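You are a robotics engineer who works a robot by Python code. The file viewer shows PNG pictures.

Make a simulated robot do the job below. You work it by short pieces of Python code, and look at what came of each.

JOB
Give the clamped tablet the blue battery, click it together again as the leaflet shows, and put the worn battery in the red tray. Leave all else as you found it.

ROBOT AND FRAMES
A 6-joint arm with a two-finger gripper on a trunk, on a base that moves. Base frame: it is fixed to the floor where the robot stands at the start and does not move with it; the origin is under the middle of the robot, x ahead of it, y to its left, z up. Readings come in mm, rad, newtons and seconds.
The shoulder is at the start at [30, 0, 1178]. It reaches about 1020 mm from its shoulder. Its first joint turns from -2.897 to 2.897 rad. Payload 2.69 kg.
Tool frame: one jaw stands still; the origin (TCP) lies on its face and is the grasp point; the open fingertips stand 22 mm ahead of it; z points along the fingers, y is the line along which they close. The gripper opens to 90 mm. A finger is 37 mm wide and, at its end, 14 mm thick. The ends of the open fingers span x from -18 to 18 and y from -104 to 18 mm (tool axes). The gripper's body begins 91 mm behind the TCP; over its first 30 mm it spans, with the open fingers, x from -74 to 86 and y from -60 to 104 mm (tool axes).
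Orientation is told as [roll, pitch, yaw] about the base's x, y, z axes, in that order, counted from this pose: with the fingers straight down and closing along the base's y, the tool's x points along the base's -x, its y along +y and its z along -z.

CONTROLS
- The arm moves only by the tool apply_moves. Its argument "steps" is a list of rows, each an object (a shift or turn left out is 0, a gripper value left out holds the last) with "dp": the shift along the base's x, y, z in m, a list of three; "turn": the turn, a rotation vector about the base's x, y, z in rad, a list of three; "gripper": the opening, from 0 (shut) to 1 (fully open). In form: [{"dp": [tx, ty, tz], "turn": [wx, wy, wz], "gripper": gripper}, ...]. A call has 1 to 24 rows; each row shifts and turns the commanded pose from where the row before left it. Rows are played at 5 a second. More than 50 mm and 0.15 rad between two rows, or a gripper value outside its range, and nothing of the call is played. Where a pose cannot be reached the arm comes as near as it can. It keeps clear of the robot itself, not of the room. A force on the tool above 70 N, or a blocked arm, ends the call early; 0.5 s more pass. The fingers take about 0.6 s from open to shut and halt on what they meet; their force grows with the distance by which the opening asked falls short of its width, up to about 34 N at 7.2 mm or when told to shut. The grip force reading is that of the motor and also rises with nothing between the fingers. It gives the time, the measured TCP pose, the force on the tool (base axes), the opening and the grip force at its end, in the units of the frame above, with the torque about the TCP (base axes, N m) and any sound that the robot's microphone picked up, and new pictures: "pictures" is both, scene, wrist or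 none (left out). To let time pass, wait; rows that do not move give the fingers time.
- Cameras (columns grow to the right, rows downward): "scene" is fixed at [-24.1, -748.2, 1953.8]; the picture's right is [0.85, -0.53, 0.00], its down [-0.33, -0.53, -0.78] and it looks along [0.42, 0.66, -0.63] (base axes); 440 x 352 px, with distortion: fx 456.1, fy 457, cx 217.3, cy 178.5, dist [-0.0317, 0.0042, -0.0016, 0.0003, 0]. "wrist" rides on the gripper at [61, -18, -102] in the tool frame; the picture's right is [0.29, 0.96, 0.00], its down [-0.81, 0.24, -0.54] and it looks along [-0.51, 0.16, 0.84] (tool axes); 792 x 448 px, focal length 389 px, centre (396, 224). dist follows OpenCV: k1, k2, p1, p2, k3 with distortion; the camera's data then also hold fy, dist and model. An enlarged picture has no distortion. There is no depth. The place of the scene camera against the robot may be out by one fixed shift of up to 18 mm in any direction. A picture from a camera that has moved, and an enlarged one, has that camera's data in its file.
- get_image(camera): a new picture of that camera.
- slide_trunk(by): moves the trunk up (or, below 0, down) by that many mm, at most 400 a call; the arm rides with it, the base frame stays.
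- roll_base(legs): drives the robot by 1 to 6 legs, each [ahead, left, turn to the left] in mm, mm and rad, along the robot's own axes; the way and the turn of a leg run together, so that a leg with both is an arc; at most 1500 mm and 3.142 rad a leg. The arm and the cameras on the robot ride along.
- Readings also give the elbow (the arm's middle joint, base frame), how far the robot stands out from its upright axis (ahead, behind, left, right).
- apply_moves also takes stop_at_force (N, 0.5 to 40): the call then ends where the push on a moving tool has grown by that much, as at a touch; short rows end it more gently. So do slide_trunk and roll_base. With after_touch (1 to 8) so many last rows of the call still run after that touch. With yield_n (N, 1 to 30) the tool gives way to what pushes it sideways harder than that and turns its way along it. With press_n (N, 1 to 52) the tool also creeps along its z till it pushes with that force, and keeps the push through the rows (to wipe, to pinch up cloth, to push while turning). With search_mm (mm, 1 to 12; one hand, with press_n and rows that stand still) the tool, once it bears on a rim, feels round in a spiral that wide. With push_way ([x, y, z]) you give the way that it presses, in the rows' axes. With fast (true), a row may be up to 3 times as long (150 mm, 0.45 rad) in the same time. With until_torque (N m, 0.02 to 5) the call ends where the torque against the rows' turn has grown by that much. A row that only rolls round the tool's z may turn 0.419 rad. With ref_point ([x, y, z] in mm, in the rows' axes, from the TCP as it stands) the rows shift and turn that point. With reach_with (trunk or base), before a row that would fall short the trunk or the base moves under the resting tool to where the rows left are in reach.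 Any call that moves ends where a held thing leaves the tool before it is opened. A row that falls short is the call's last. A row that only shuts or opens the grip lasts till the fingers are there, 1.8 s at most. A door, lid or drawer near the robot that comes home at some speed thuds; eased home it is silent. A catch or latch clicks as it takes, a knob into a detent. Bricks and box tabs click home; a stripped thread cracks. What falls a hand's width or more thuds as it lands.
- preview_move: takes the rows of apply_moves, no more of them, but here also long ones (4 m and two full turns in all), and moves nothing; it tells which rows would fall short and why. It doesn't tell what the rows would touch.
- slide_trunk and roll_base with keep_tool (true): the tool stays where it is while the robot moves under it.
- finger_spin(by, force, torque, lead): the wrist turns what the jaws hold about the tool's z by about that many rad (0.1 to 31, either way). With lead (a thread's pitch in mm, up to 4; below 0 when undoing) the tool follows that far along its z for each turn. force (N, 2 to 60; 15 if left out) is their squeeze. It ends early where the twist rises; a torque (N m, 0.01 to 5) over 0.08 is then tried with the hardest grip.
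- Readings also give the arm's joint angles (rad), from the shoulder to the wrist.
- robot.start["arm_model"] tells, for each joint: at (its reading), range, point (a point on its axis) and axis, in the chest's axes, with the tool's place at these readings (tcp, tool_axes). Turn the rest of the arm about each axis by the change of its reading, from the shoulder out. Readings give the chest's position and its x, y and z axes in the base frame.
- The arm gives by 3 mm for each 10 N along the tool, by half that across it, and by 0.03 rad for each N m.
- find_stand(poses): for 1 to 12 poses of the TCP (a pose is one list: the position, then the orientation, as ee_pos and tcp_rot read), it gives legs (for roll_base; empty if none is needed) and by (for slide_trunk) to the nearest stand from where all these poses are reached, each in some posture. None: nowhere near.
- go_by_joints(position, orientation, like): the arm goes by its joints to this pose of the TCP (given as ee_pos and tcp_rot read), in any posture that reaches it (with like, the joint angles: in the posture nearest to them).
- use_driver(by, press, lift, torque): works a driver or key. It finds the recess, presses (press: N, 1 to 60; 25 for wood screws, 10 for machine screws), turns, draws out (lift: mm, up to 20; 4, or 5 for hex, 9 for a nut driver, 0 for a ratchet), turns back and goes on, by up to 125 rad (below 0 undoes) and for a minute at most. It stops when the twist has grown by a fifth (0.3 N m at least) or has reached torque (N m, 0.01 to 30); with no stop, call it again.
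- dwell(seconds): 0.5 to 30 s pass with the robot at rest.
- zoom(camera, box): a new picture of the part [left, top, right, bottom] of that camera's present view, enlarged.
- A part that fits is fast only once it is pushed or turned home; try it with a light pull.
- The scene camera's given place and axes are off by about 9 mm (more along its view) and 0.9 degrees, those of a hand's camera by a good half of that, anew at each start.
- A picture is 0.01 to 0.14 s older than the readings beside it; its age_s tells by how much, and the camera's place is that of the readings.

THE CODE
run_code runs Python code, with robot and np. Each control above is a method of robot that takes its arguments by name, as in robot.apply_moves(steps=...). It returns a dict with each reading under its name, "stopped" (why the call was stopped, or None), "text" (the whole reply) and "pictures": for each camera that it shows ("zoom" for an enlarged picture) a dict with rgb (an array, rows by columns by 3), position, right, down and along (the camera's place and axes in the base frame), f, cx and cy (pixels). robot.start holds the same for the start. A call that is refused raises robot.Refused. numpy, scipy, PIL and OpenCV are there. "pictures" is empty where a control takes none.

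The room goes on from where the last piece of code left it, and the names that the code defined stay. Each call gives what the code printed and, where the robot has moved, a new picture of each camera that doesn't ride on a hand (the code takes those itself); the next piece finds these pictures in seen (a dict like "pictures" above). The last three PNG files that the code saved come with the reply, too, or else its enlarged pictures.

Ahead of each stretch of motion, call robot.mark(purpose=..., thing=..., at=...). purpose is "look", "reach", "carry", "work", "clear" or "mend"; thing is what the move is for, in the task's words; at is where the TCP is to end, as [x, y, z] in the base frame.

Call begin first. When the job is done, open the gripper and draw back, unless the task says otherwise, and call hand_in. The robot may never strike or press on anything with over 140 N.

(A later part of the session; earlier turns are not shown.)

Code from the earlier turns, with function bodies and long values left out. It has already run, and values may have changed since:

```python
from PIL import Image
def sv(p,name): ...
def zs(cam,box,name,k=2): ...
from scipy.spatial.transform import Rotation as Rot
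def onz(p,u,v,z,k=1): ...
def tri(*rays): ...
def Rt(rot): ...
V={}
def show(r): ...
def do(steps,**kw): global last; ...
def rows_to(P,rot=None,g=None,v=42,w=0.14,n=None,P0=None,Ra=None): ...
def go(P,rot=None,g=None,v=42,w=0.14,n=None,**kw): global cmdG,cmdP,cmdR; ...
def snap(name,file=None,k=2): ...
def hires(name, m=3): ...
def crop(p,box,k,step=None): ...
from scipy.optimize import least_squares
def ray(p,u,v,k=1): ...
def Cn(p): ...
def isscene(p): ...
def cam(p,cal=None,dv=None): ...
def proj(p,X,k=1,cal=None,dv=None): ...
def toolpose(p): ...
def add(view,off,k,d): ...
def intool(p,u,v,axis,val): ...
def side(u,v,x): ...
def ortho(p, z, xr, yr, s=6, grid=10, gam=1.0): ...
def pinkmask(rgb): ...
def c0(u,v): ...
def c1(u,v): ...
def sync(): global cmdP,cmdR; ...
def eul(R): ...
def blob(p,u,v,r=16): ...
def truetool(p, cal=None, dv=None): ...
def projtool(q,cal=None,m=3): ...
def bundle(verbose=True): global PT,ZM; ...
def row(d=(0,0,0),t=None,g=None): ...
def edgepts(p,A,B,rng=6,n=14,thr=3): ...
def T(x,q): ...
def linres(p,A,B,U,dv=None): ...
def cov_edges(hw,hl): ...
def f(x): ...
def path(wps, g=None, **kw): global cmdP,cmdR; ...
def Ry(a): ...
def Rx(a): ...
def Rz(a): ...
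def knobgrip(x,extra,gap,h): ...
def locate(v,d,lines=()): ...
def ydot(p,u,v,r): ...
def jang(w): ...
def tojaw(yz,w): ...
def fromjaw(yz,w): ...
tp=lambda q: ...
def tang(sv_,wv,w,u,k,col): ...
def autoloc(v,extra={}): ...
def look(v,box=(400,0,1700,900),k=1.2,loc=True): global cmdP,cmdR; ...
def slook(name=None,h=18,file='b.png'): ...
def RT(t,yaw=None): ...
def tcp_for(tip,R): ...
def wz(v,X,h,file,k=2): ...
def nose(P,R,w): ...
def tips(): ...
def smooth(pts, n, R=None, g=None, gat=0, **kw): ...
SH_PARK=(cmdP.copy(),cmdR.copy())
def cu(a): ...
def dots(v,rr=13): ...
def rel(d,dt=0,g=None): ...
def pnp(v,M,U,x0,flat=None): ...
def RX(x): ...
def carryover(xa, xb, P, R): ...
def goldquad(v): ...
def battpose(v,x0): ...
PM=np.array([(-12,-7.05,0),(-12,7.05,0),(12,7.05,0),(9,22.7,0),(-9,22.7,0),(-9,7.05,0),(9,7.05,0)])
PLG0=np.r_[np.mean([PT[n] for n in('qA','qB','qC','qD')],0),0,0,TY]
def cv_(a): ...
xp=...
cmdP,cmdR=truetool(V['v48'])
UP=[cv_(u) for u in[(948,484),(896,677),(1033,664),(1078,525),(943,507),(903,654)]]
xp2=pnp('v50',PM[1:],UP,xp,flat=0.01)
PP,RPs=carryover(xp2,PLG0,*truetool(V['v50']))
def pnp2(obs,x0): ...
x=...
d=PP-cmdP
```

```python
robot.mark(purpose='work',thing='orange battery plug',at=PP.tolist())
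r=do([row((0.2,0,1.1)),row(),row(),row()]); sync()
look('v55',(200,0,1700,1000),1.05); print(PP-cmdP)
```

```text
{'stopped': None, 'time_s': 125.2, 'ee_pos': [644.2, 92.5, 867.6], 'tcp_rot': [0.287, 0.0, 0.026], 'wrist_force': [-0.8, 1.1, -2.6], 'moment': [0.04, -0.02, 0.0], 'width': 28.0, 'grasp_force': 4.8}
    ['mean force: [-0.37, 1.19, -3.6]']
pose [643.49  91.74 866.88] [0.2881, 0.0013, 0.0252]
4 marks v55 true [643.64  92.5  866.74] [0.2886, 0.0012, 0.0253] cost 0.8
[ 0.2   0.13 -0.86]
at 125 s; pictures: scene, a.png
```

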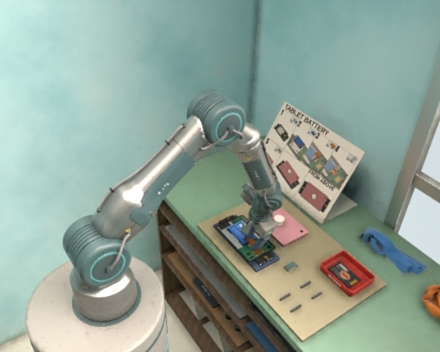

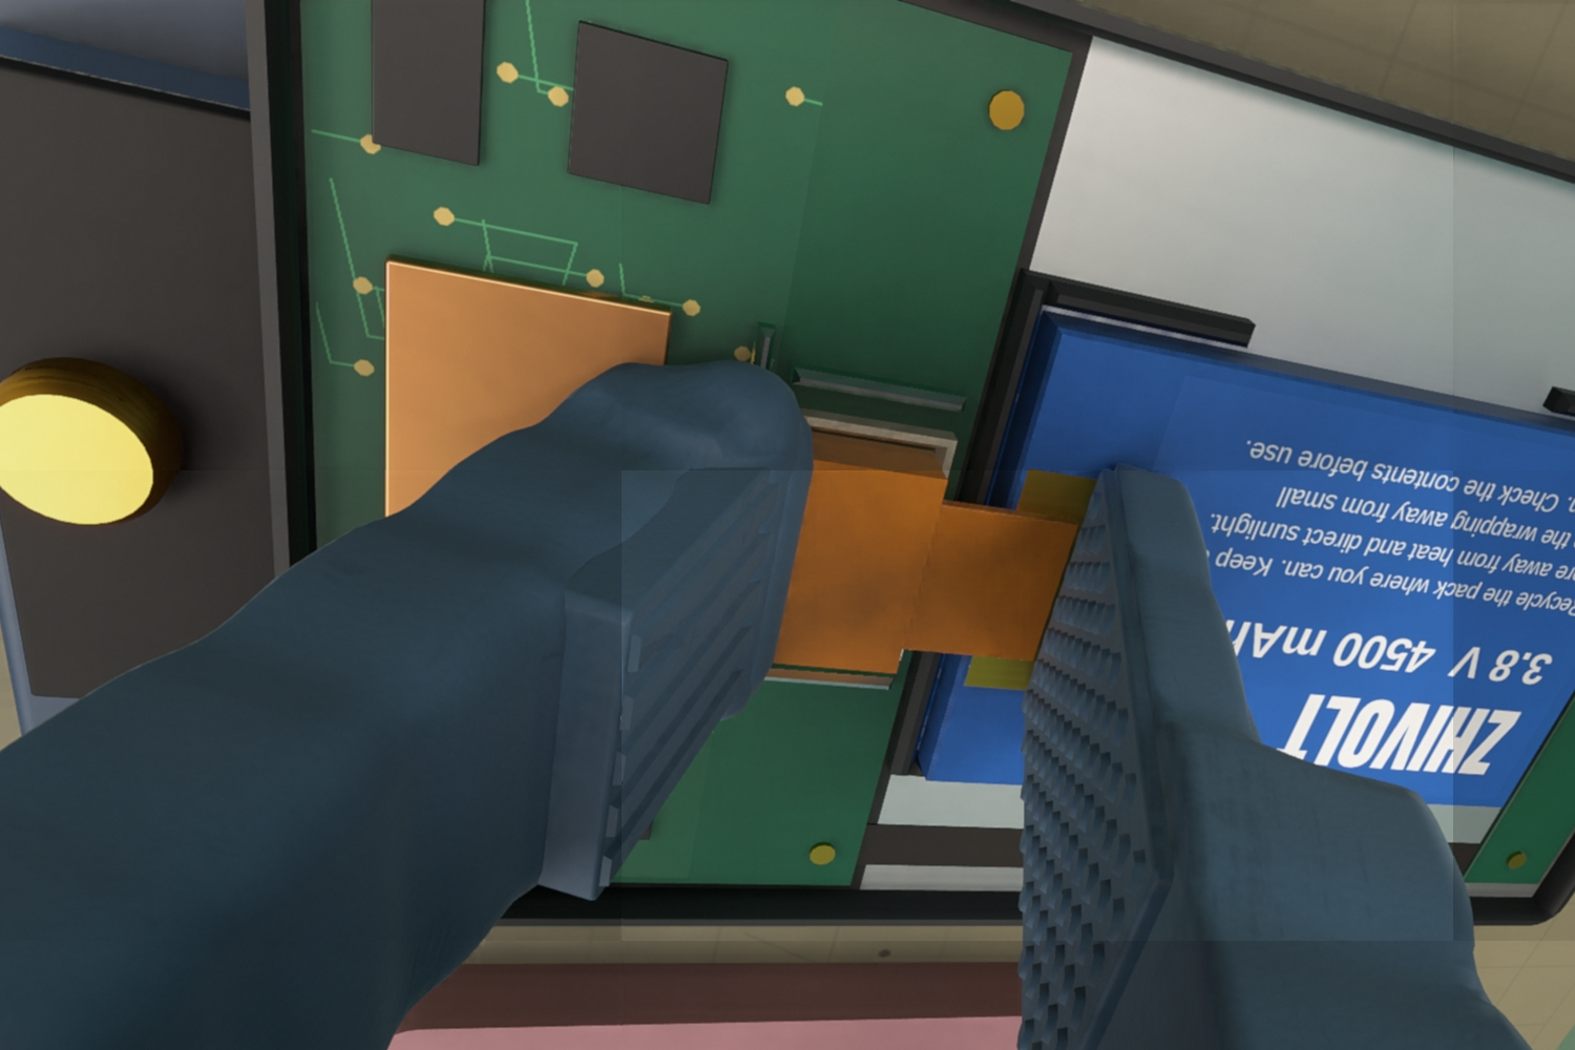

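```python
robot.mark(purpose='clear',thing='orange battery plug',at=[644,94,880])
r=do([row((0,0,-0.5),g=32),row(),row((0,1.0,0.6)),row((0,0.4,2)),row((0,0,10))]); sync()
look('v56',(200,0,1700,1000),1.05); Image.open('a.png').save('c.png')
robot.mark(purpose='reach',thing='metal shield over the plug',at=SH_PARK[0].tolist())
RS=RT(0.155)
r=smooth([cmdP+[0,0,35],[687,-55,915],SH_PARK[0]+[-2.5,0,13]],16,RS,g=47,gat=3)
look('v57',loc=False); slook(h=18); tips()
```

```text
{'stopped': None, 'time_s': 127.1, 'ee_pos': [645.3, 93.0, 880.6], 'tcp_rot': [0.287, 0.0, 0.026], 'wrist_force': [0.5, -0.7, 1.0], 'moment': [-0.02, 0.0, 0.0], 'width': 31.8, 'grasp_force': 0.1}
pose [644.39  93.56 879.66] [0.2873, -0.0006, 0.0267]
8 marks v56 true [644.29  92.99 879.55] [0.287, -0.0004, 0.0262] cost 0.6
{'stopped': None, 'time_s': 130.7, 'ee_pos': [687.0, -54.0, 850.7], 'tcp_rot': [0.15, 0.002, 1.604], 'wrist_force': [1.2, 0.1, -1.3], 'moment': [0.03, 0.0, 0.03], 'width': 46.6, 'grasp_force': 0.0}
pose [686.84 -53.57 850.46] [0.1506, 0.0019, 1.6025]
tip [683.63 -53.93 828.83] nose centre [737.82 -52.17 832.77]
at 131 s; pictures: scene, c.png, a.png, b.png
```

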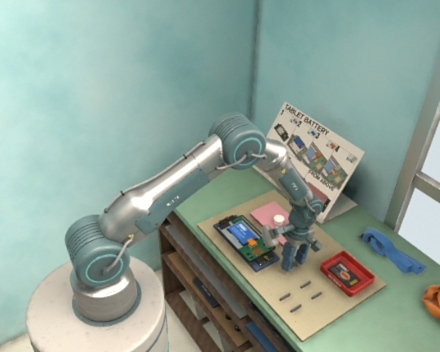

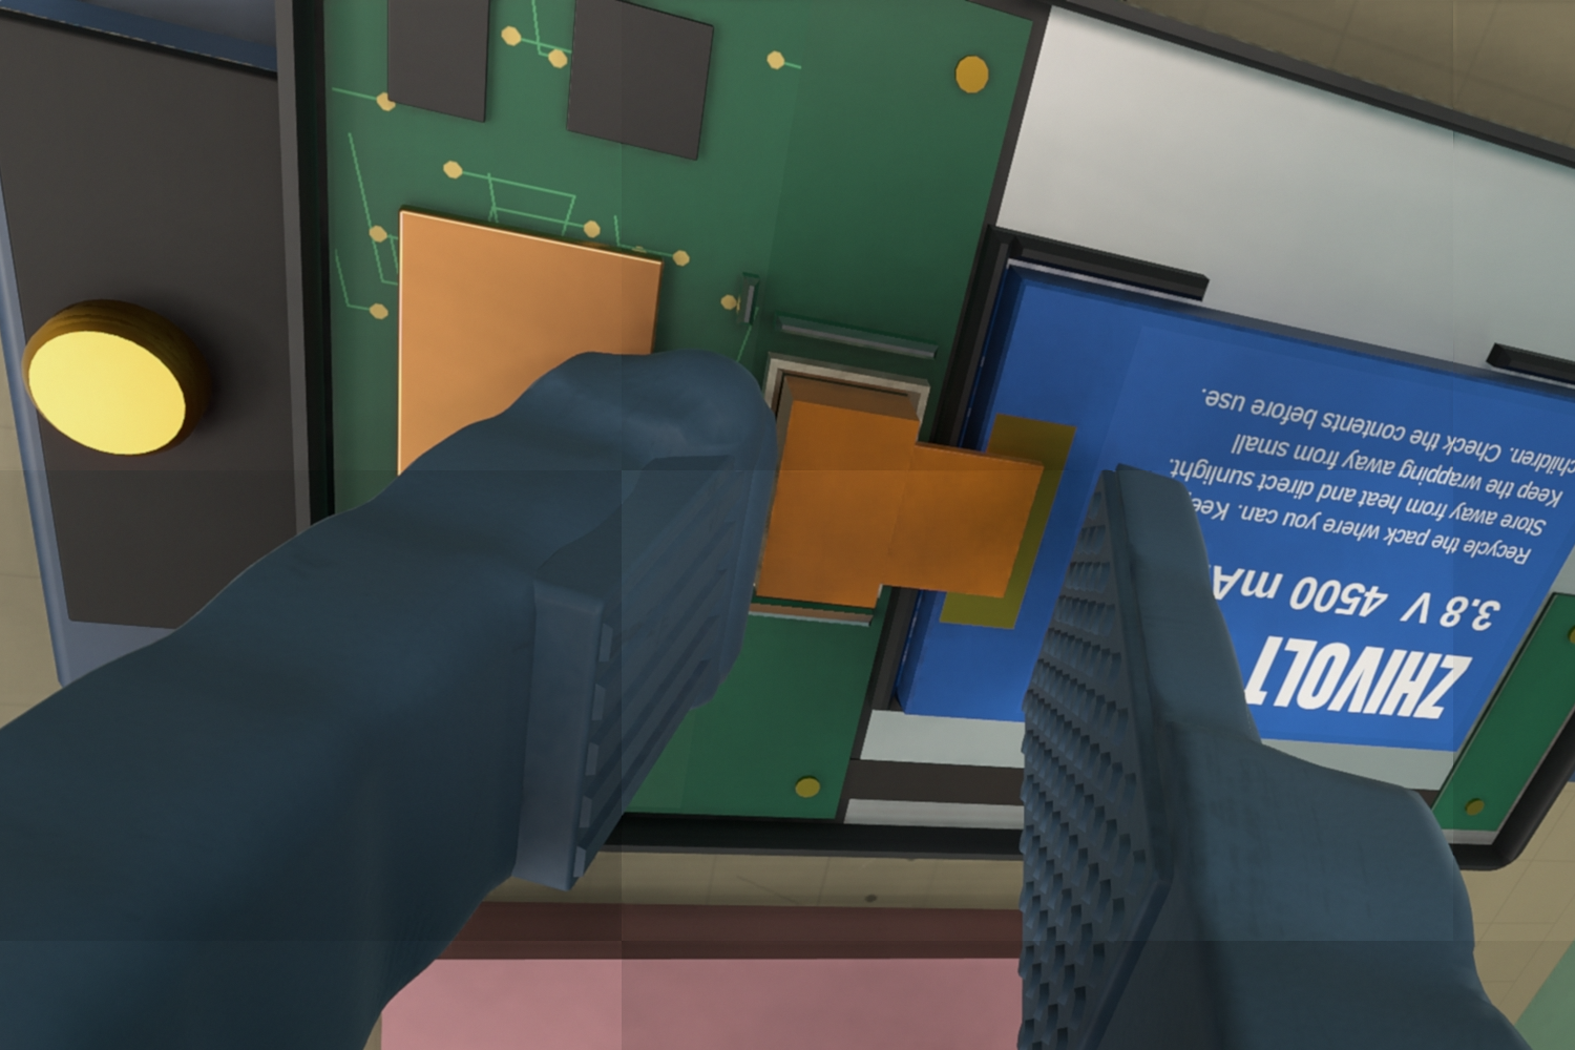

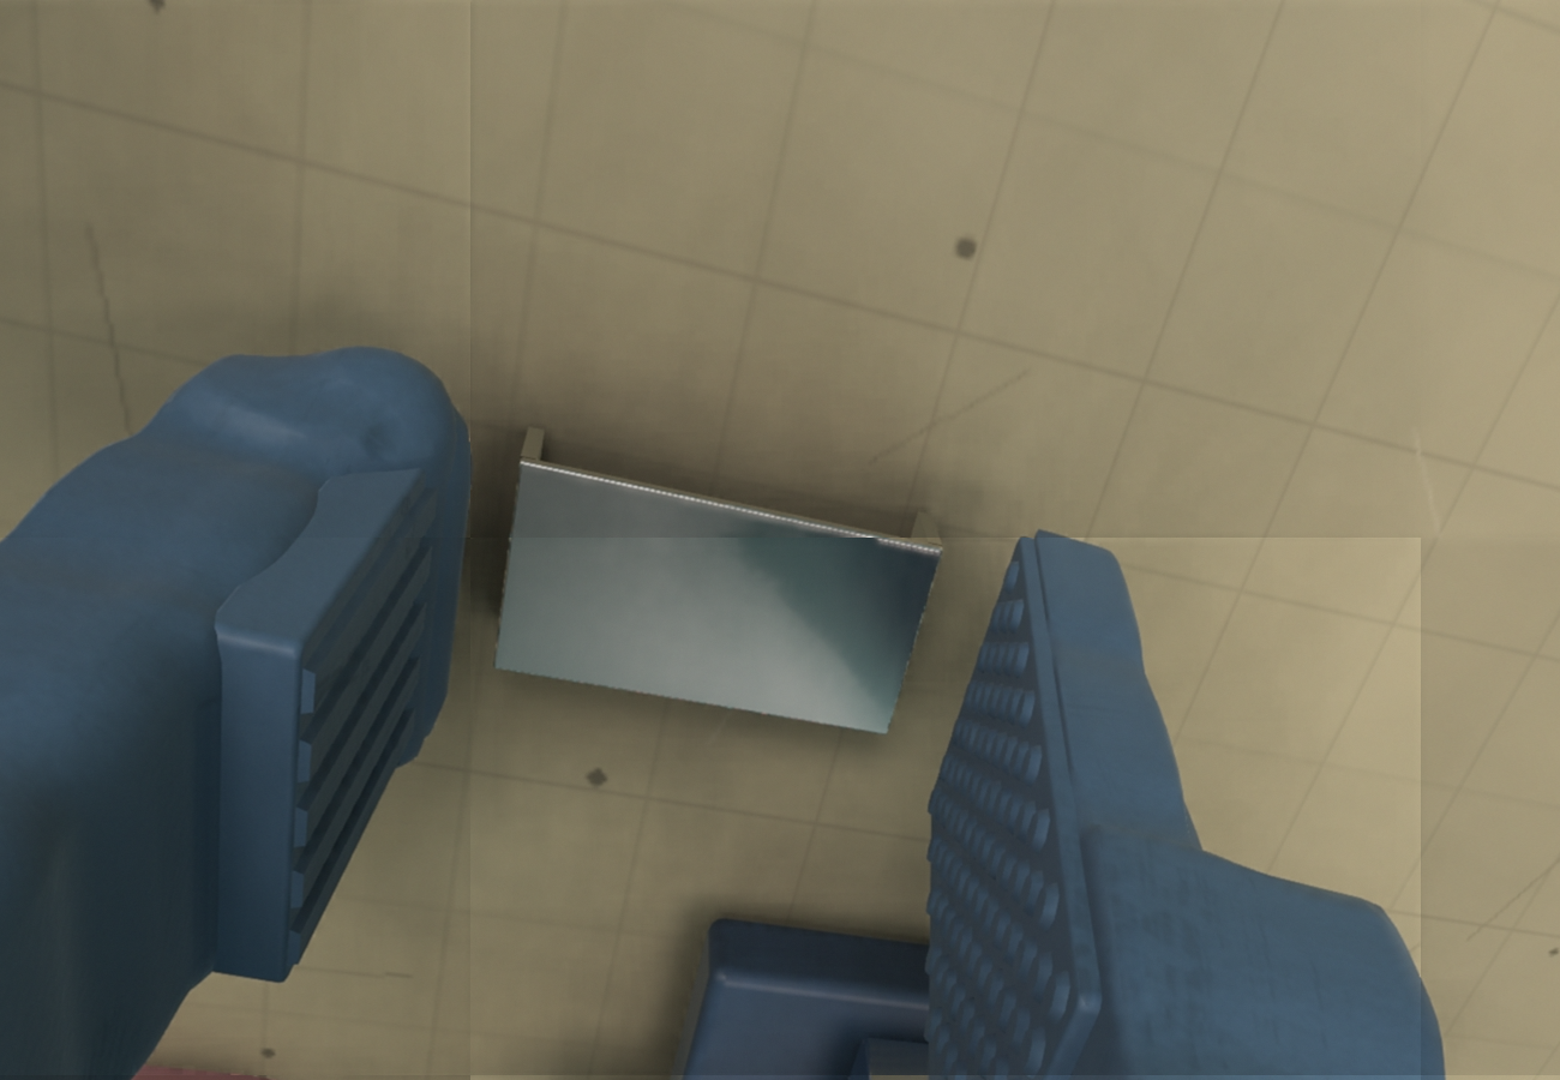

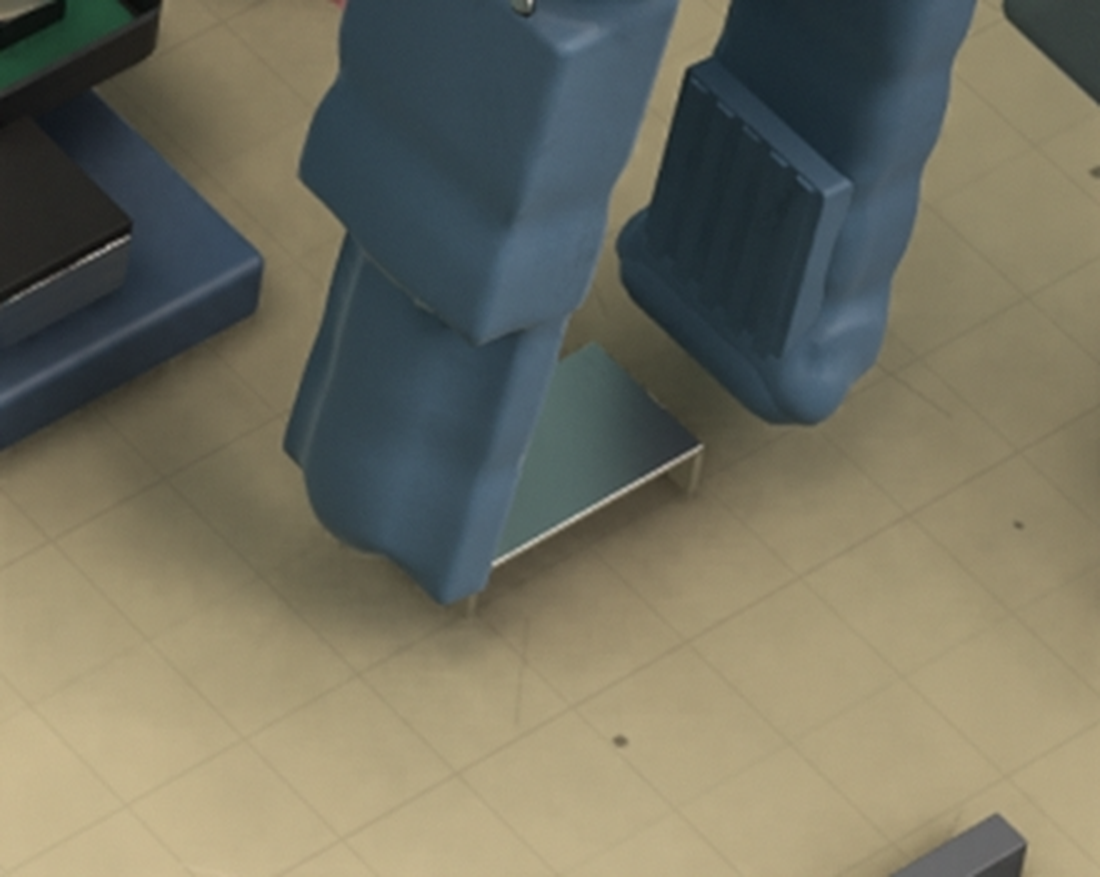

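```python
crop(V['v57'],(400,0,1700,900),1.2).save('a.png')
crop(V['v15'],(400,0,1700,900),1.2).save('b.png')
crop(V['v16'],(400,0,1700,900),1.2).save('c.png')
SHC=np.mean([PT[n] for n in ['hA','hB','hC','hD']],0)
SH0=np.r_[SHC,0,0,0.033]
SM=np.array([Rz(-0.033)@(PT[n]-SHC) for n in ['hA','hB','hC','hD']]); print(SM)
U=[cu(u) for u in [(520,461),(942,550),(886,734),(495,668)]]
V['v57'].pop('dv',None)
xs=pnp('v57',SM,U,np.r_[706,-50,822,0,0,0.03],flat=0.005)
print(truetool(V['v57']),cmdP)
P15,R15=autoloc('v15'); print(P15-SHC)
```

```text
[[ 20.28 -10.84  -0.  ]
 [-20.12 -10.93   0.01]
 [-20.39  10.88  -0.02]
 [ 20.23  10.89   0.  ]]
pose [707.03 -50.53 821.82] [-0.   -0.88 36.43] rms 0.56
(array([686.84, -53.57, 850.46]), array([[ 0.03, -0.99, -0.15],
       [-1.  , -0.03, -0.01],
       [ 0.  ,  0.15, -0.99]])) [686.92 -53.78 850.58]
16 marks v15 true [628.48  71.96 865.54] [0.1607, -0.0022, 1.6031] cost 1.4
[-16.57  -4.13  16.58]
at 131 s; pictures: a.png, b.png, c.png
```

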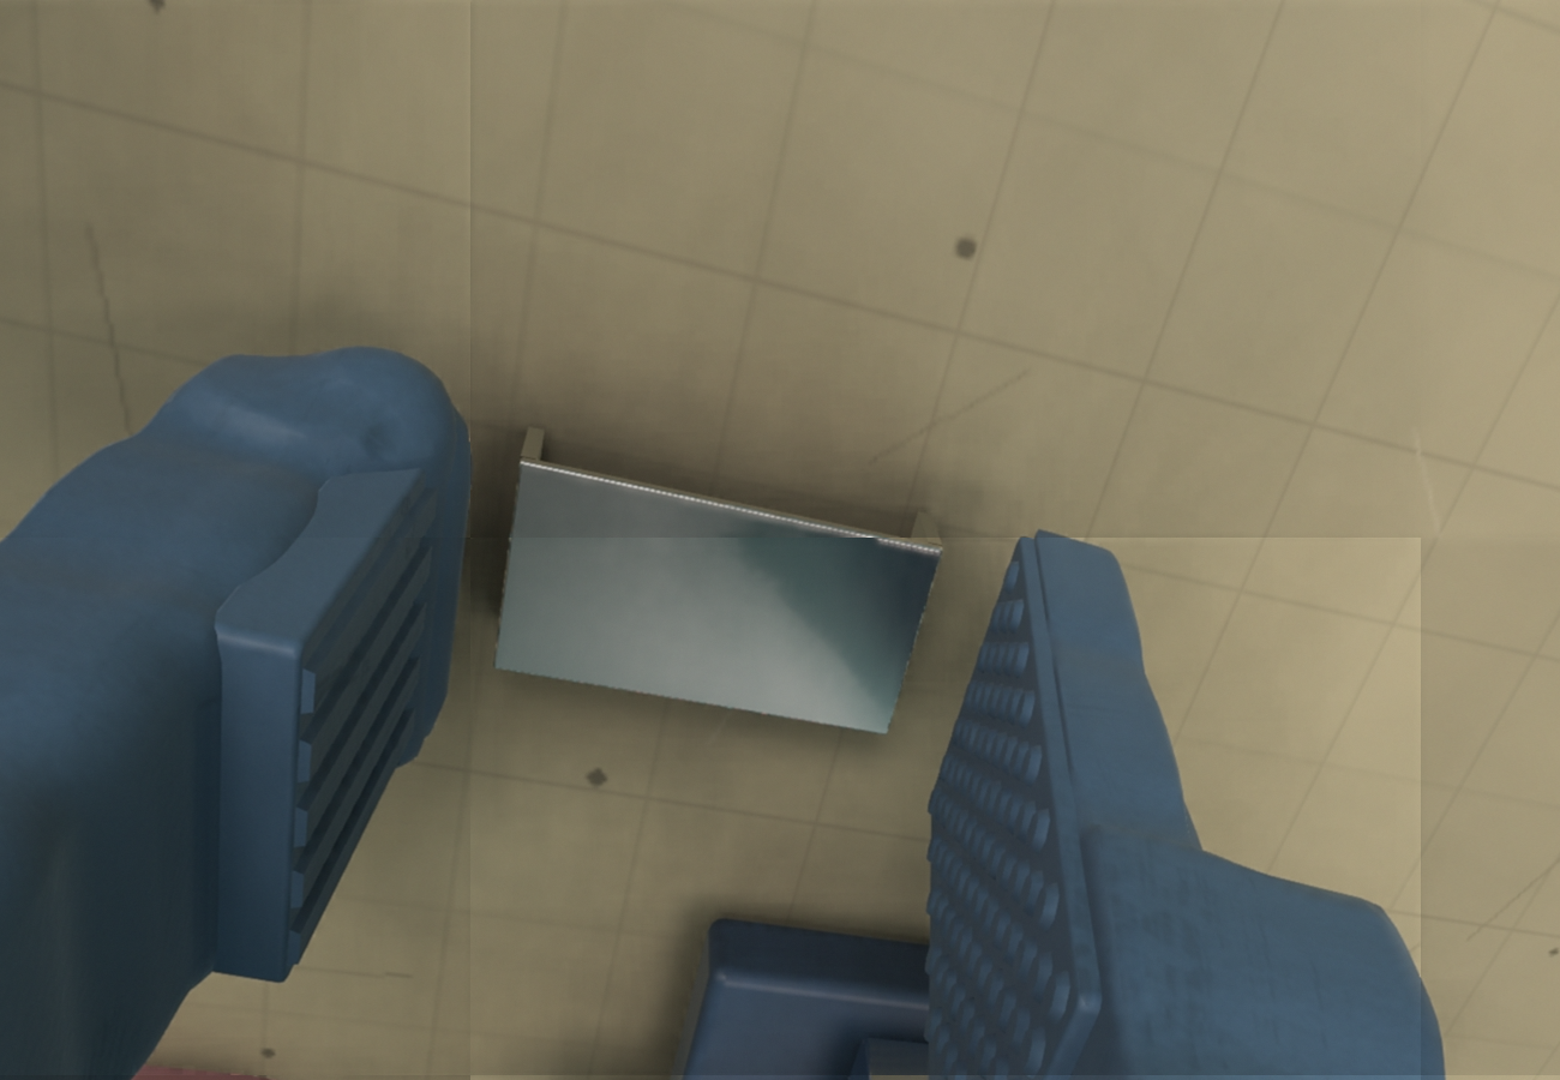

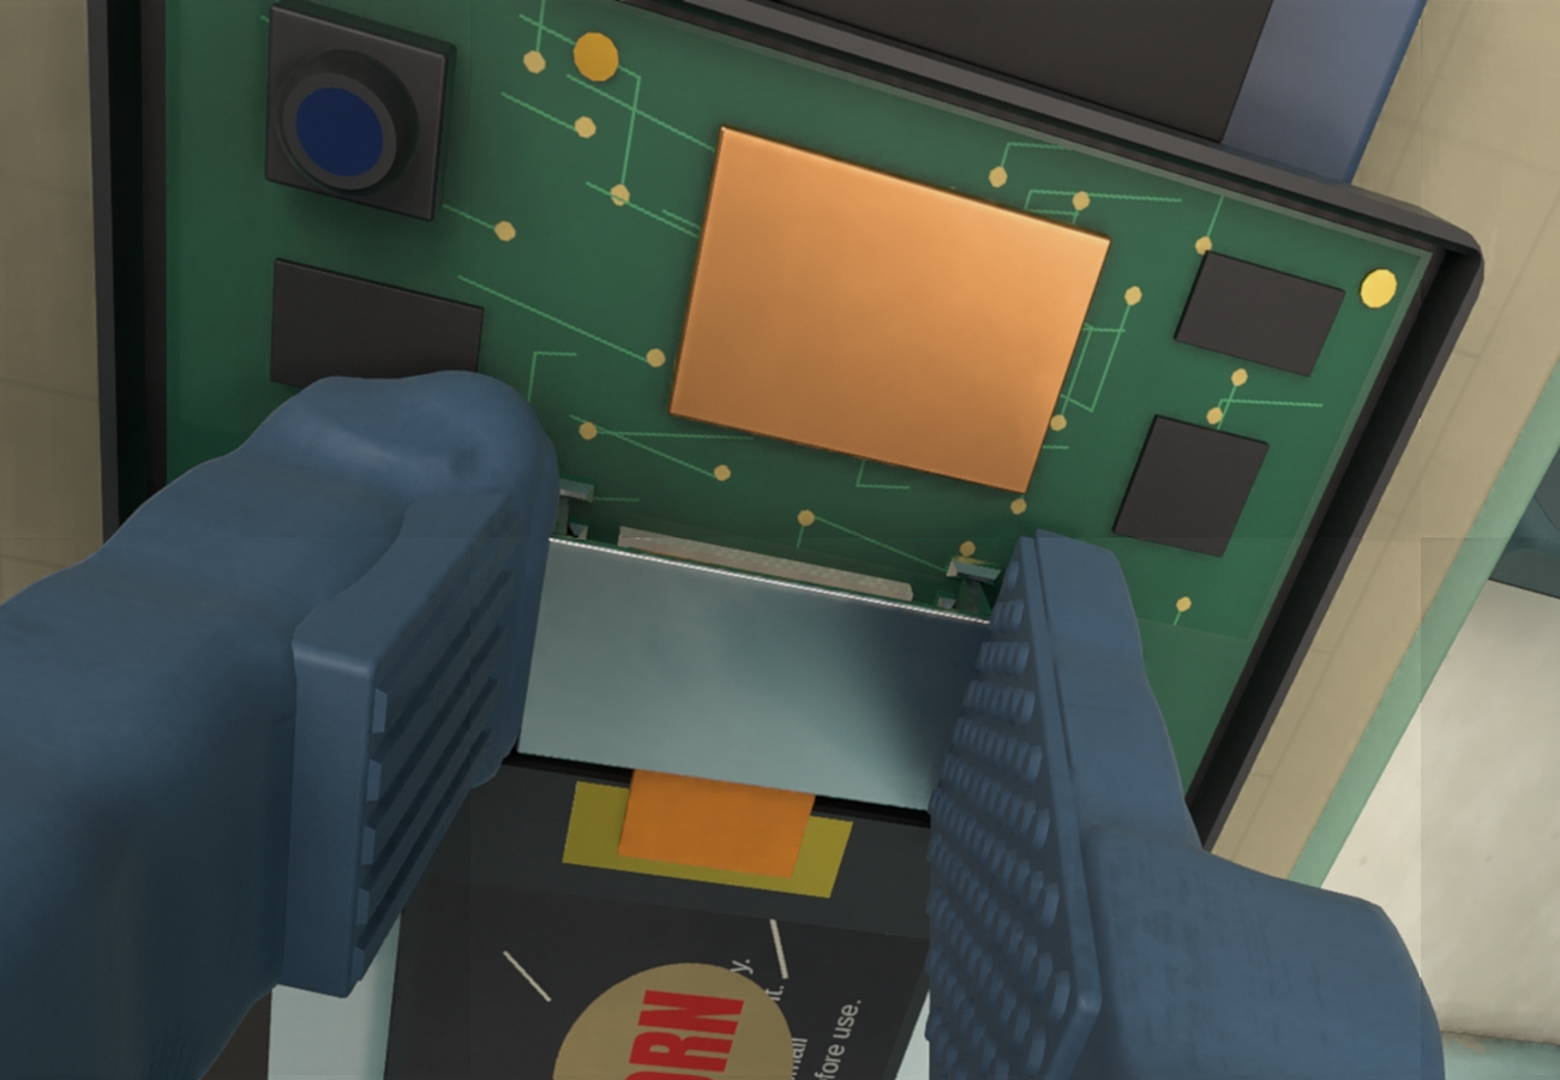

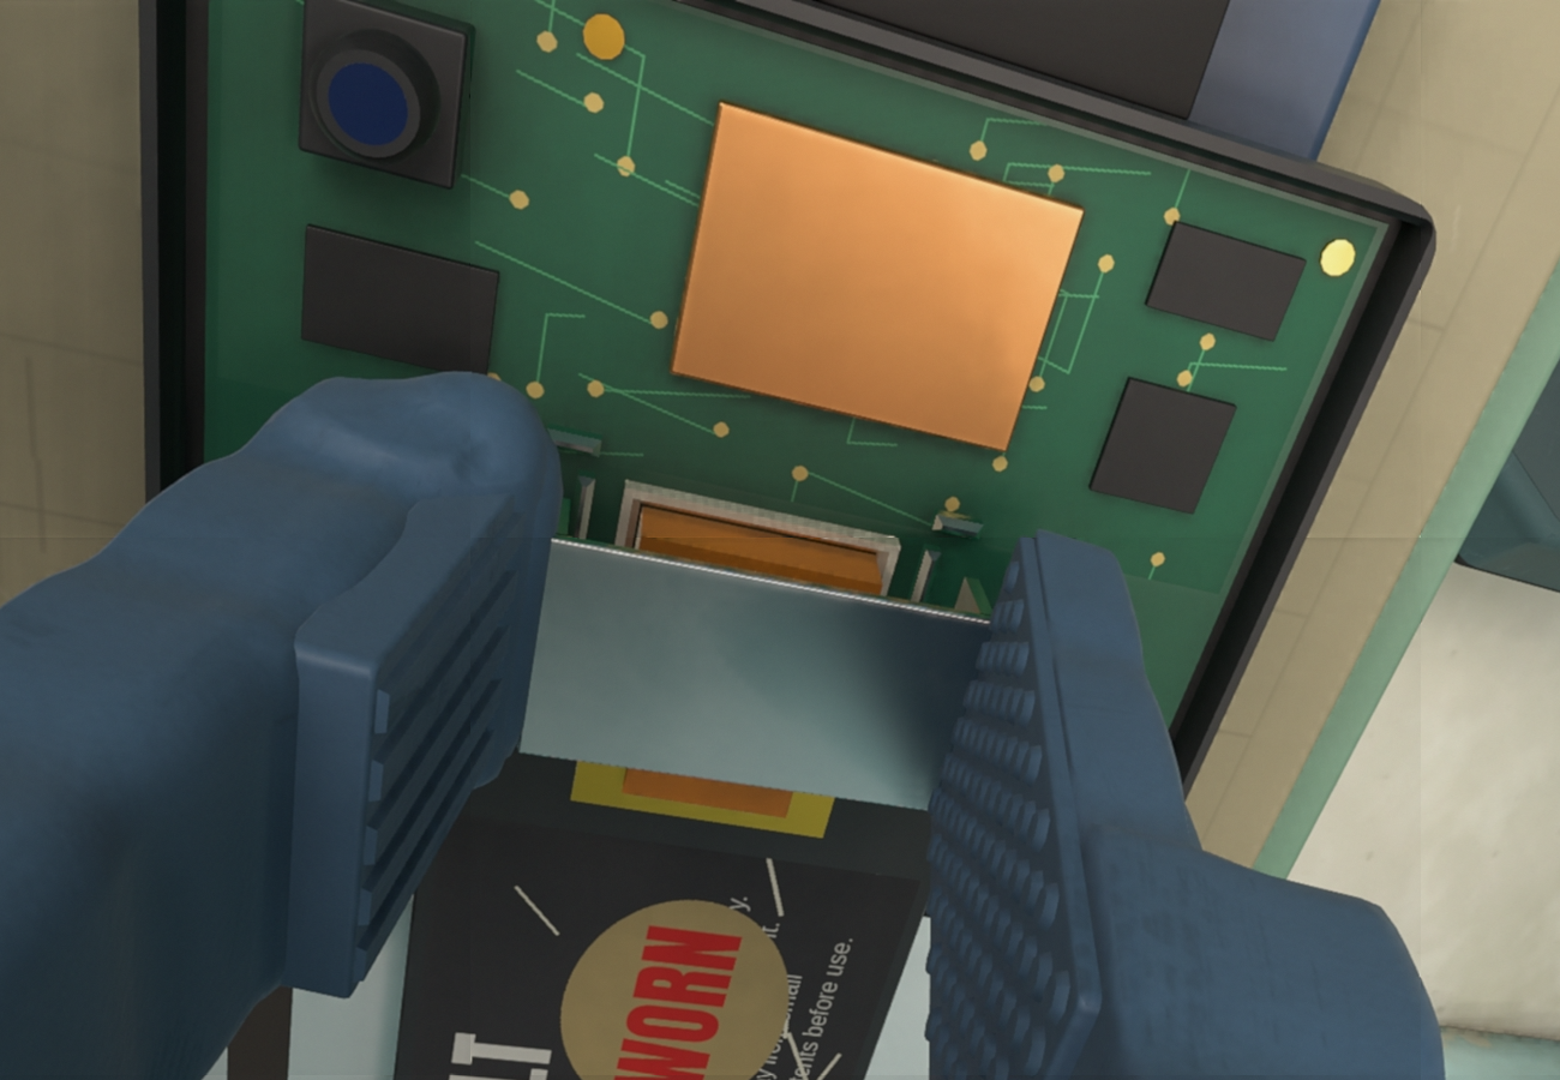

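```python
Pg,Rg=carryover(SH0,xs,P15,R15); print(Pg,eul(Rg))
for w in (46.6,43,39.4): print(w,nose(Pg,Rg,w))
print(Pg+Rg@[0,0,22]); print(T(xs,SM))
```

```text
[690.46 -54.72 838.39] [0.1598, -0.0022, 1.6066]
46.6 [741.18 -52.87 820.09]
43 [737.65 -52.99 820.42]
39.4 [734.12 -53.12 820.88]
[686.96 -54.8  816.67]
[[727.69 -60.63 821.83]
 [687.32 -62.19 821.82]
 [686.26 -40.4  821.78]
 [726.85 -38.92 821.84]]
at 131 s; pictures: none, as the robot has not moved
```

```python
robot.mark(purpose='reach',thing='metal shield',at=Pg.tolist())
r=path([(Pg+[-2.4,0,0.8],Rg,4)],stop_at_force=4)
q=look('v58',loc=False); tips()
```

```text
{'stopped': None, 'time_s': 132.2, 'ee_pos': [688.0, -56.2, 840.6], 'tcp_rot': [0.158, -0.004, 1.601], 'wrist_force': [0.2, 0.4, -0.5], 'moment': [-0.02, 0.02, 0.03], 'width': 46.6, 'grasp_force': 0.0}
pose [688.97 -55.91 840.84] [0.1597, -0.0042, 1.6002]
tip [685.   -56.07 819.  ] nose centre [739.23 -54.47 822.47]
at 132 s; pictures: scene, a.png
```

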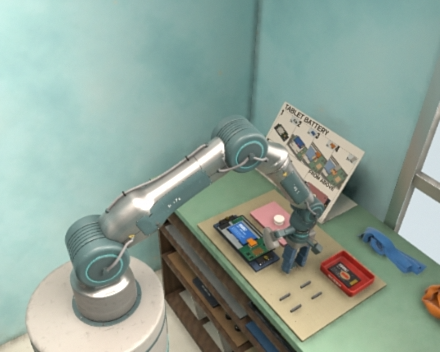

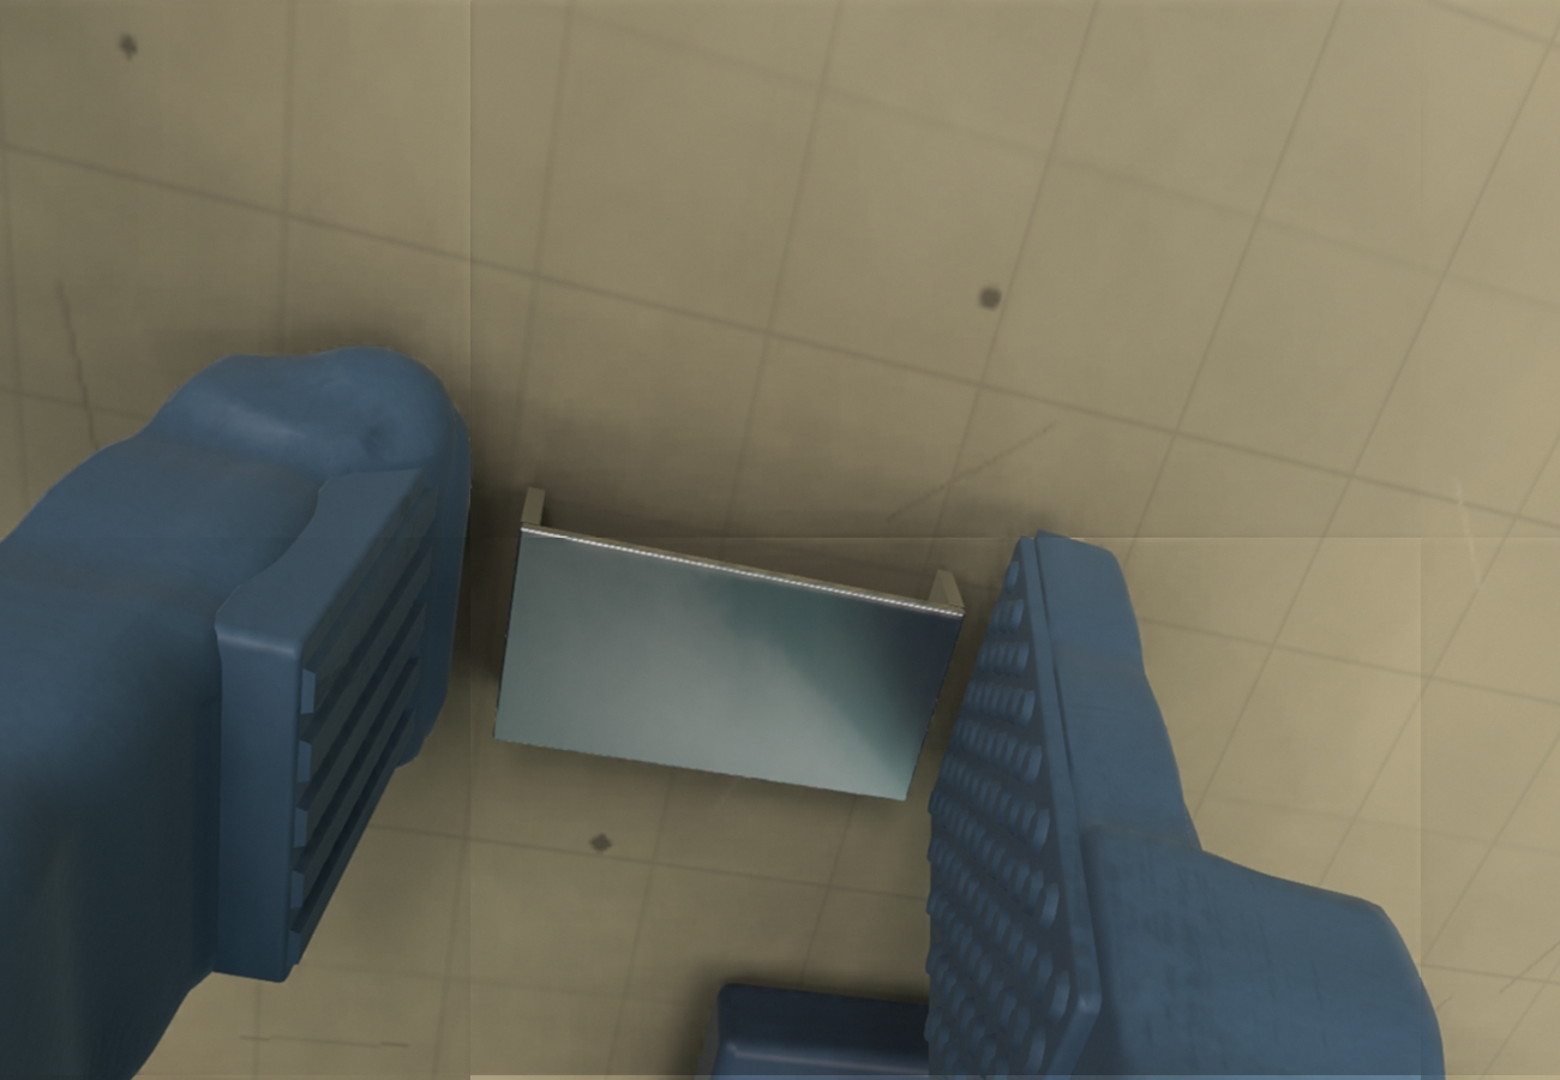

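```python
U=[cu(u) for u in [(521,527),(964,613),(906,801),(495,739)]]
xs=pnp('v58',SM,U,xs,flat=0.005)
Pn,Rn=truetool(V['v58']); Pg,Rg=carryover(SH0,xs,P15,R15); print(Pg-Pn,Rot.from_matrix(Rg@Rn.T).as_rotvec()*1000)
```

```text
pose [707.63 -51.1  822.12] [ 1.39  0.78 36.55] rms 0.4
[ 2.12  0.6  -2.13] [-0.7   1.72  6.54]
at 132 s; pictures: none, as the robot has not moved
```

```python
r=do([row((0.7,0.2,-1.0),(0,0.001,0.002)),row((0.7,0.2,-1.0),(0,0.001,0.002)),row(),row(g=33),row(),row()]); sync()
q=look('v59',loc=False); tips(); slook('z59')
```

```text
{'stopped': None, 'time_s': 134.0, 'ee_pos': [689.8, -54.2, 837.6], 'tcp_rot': [0.168, -0.002, 1.605], 'wrist_force': [0.5, 1.2, 1.8], 'moment': [-0.02, 0.0, 0.0], 'width': 39.1, 'grasp_force': 26.8}
    ['mean force: [-0.18, -0.08, 0.8]']
pose [690.24 -54.66 837.18] [0.1676, -0.0036, 1.6045]
tip [686.34 -54.49 815.7 ] nose centre [733.25 -52.91 819.58]
at 134 s; pictures: scene, a.png, b.png
```

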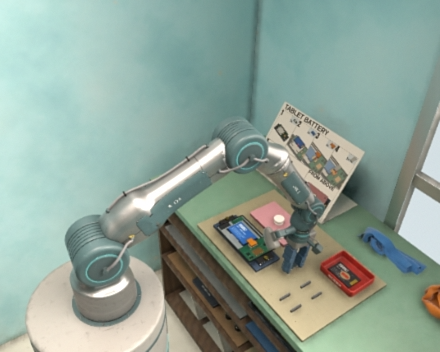

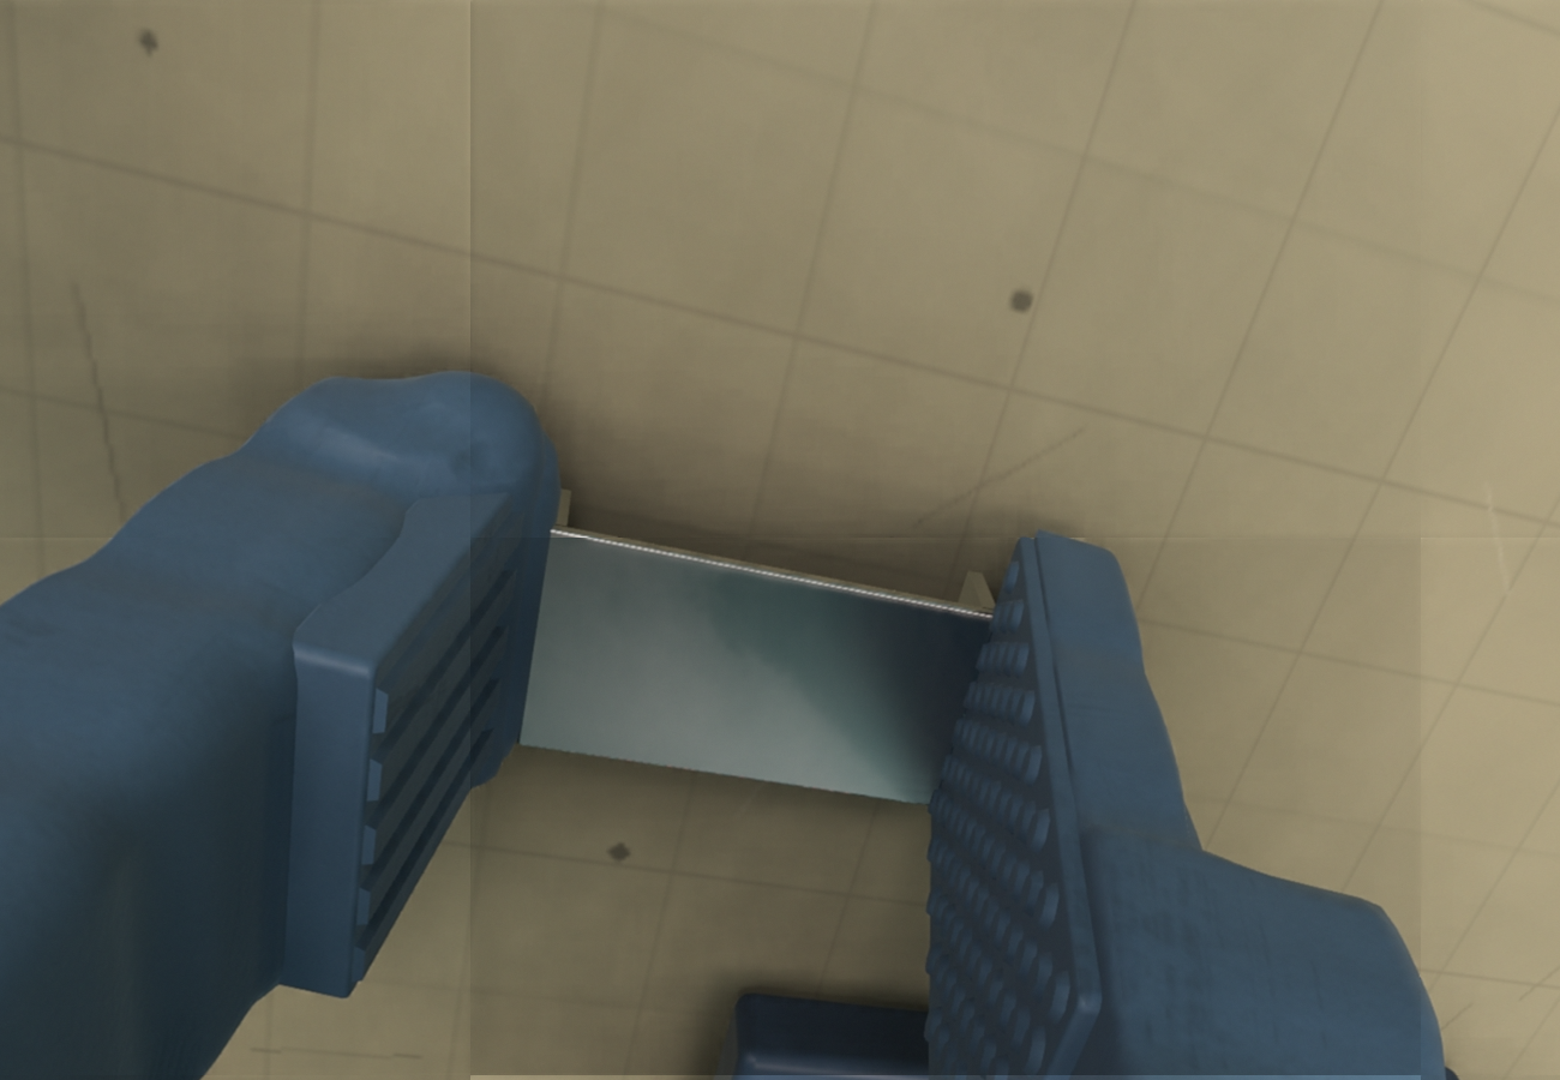

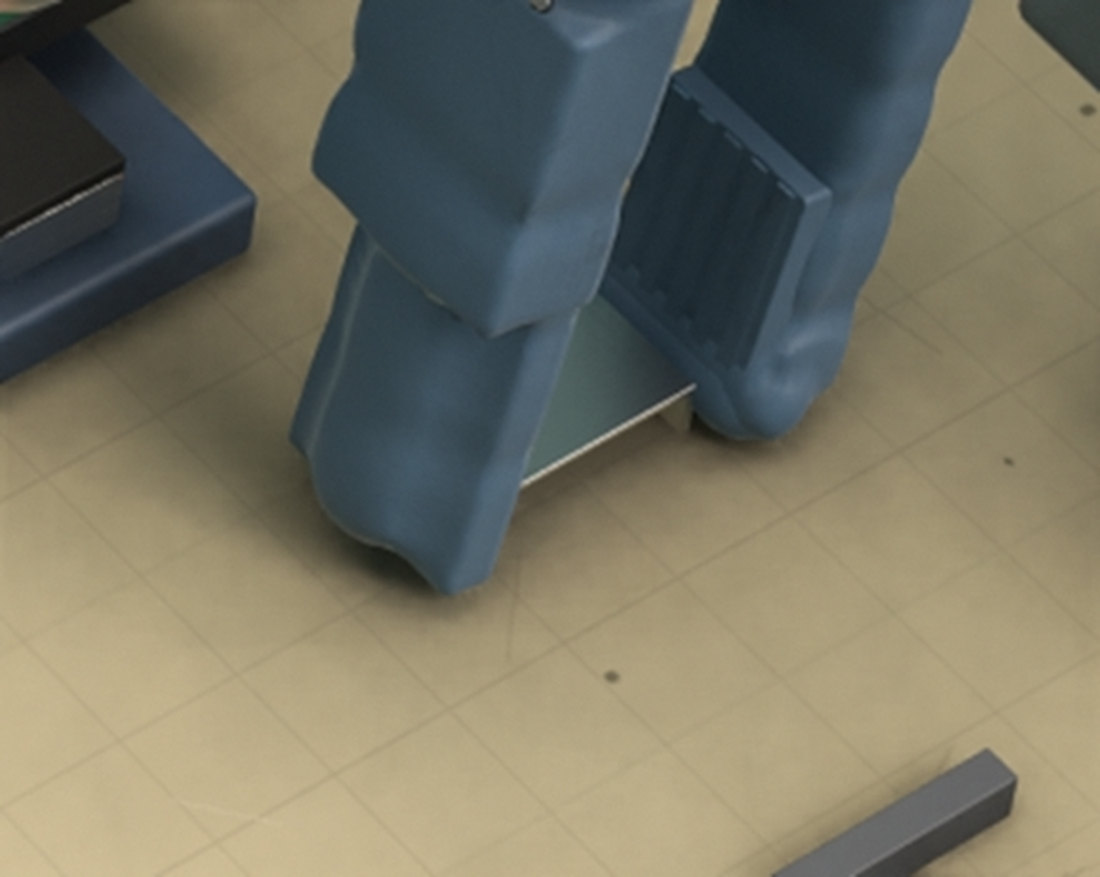

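```python
Ph=P15+[-0.5,0.5,9]
robot.mark(purpose='carry',thing='metal shield',at=P15.tolist())
r=smooth([cmdP+[0,0,75],[680,-20,905],Ph+[0,-5,40],Ph],14,R=R15)
q=look('v60'); tips(); slook('z60')
```

```text
{'stopped': None, 'time_s': 137.2, 'ee_pos': [627.2, 73.0, 878.6], 'tcp_rot': [0.161, -0.007, 1.604], 'wrist_force': [0.5, 0.2, -0.2], 'moment': [-0.02, 0.01, -0.06], 'width': 39.1, 'grasp_force': 26.9}
pose [627.03  73.86 877.45] [0.1625, -0.0061, 1.6028]
16 marks v60 true [628.03  73.53 877.71] [0.1619, -0.0059, 1.6029] cost 1.7
tip [624.48  73.54 856.  ] nose centre [671.36  75.02 860.16]
at 137 s; pictures: scene, a.png, b.png
```

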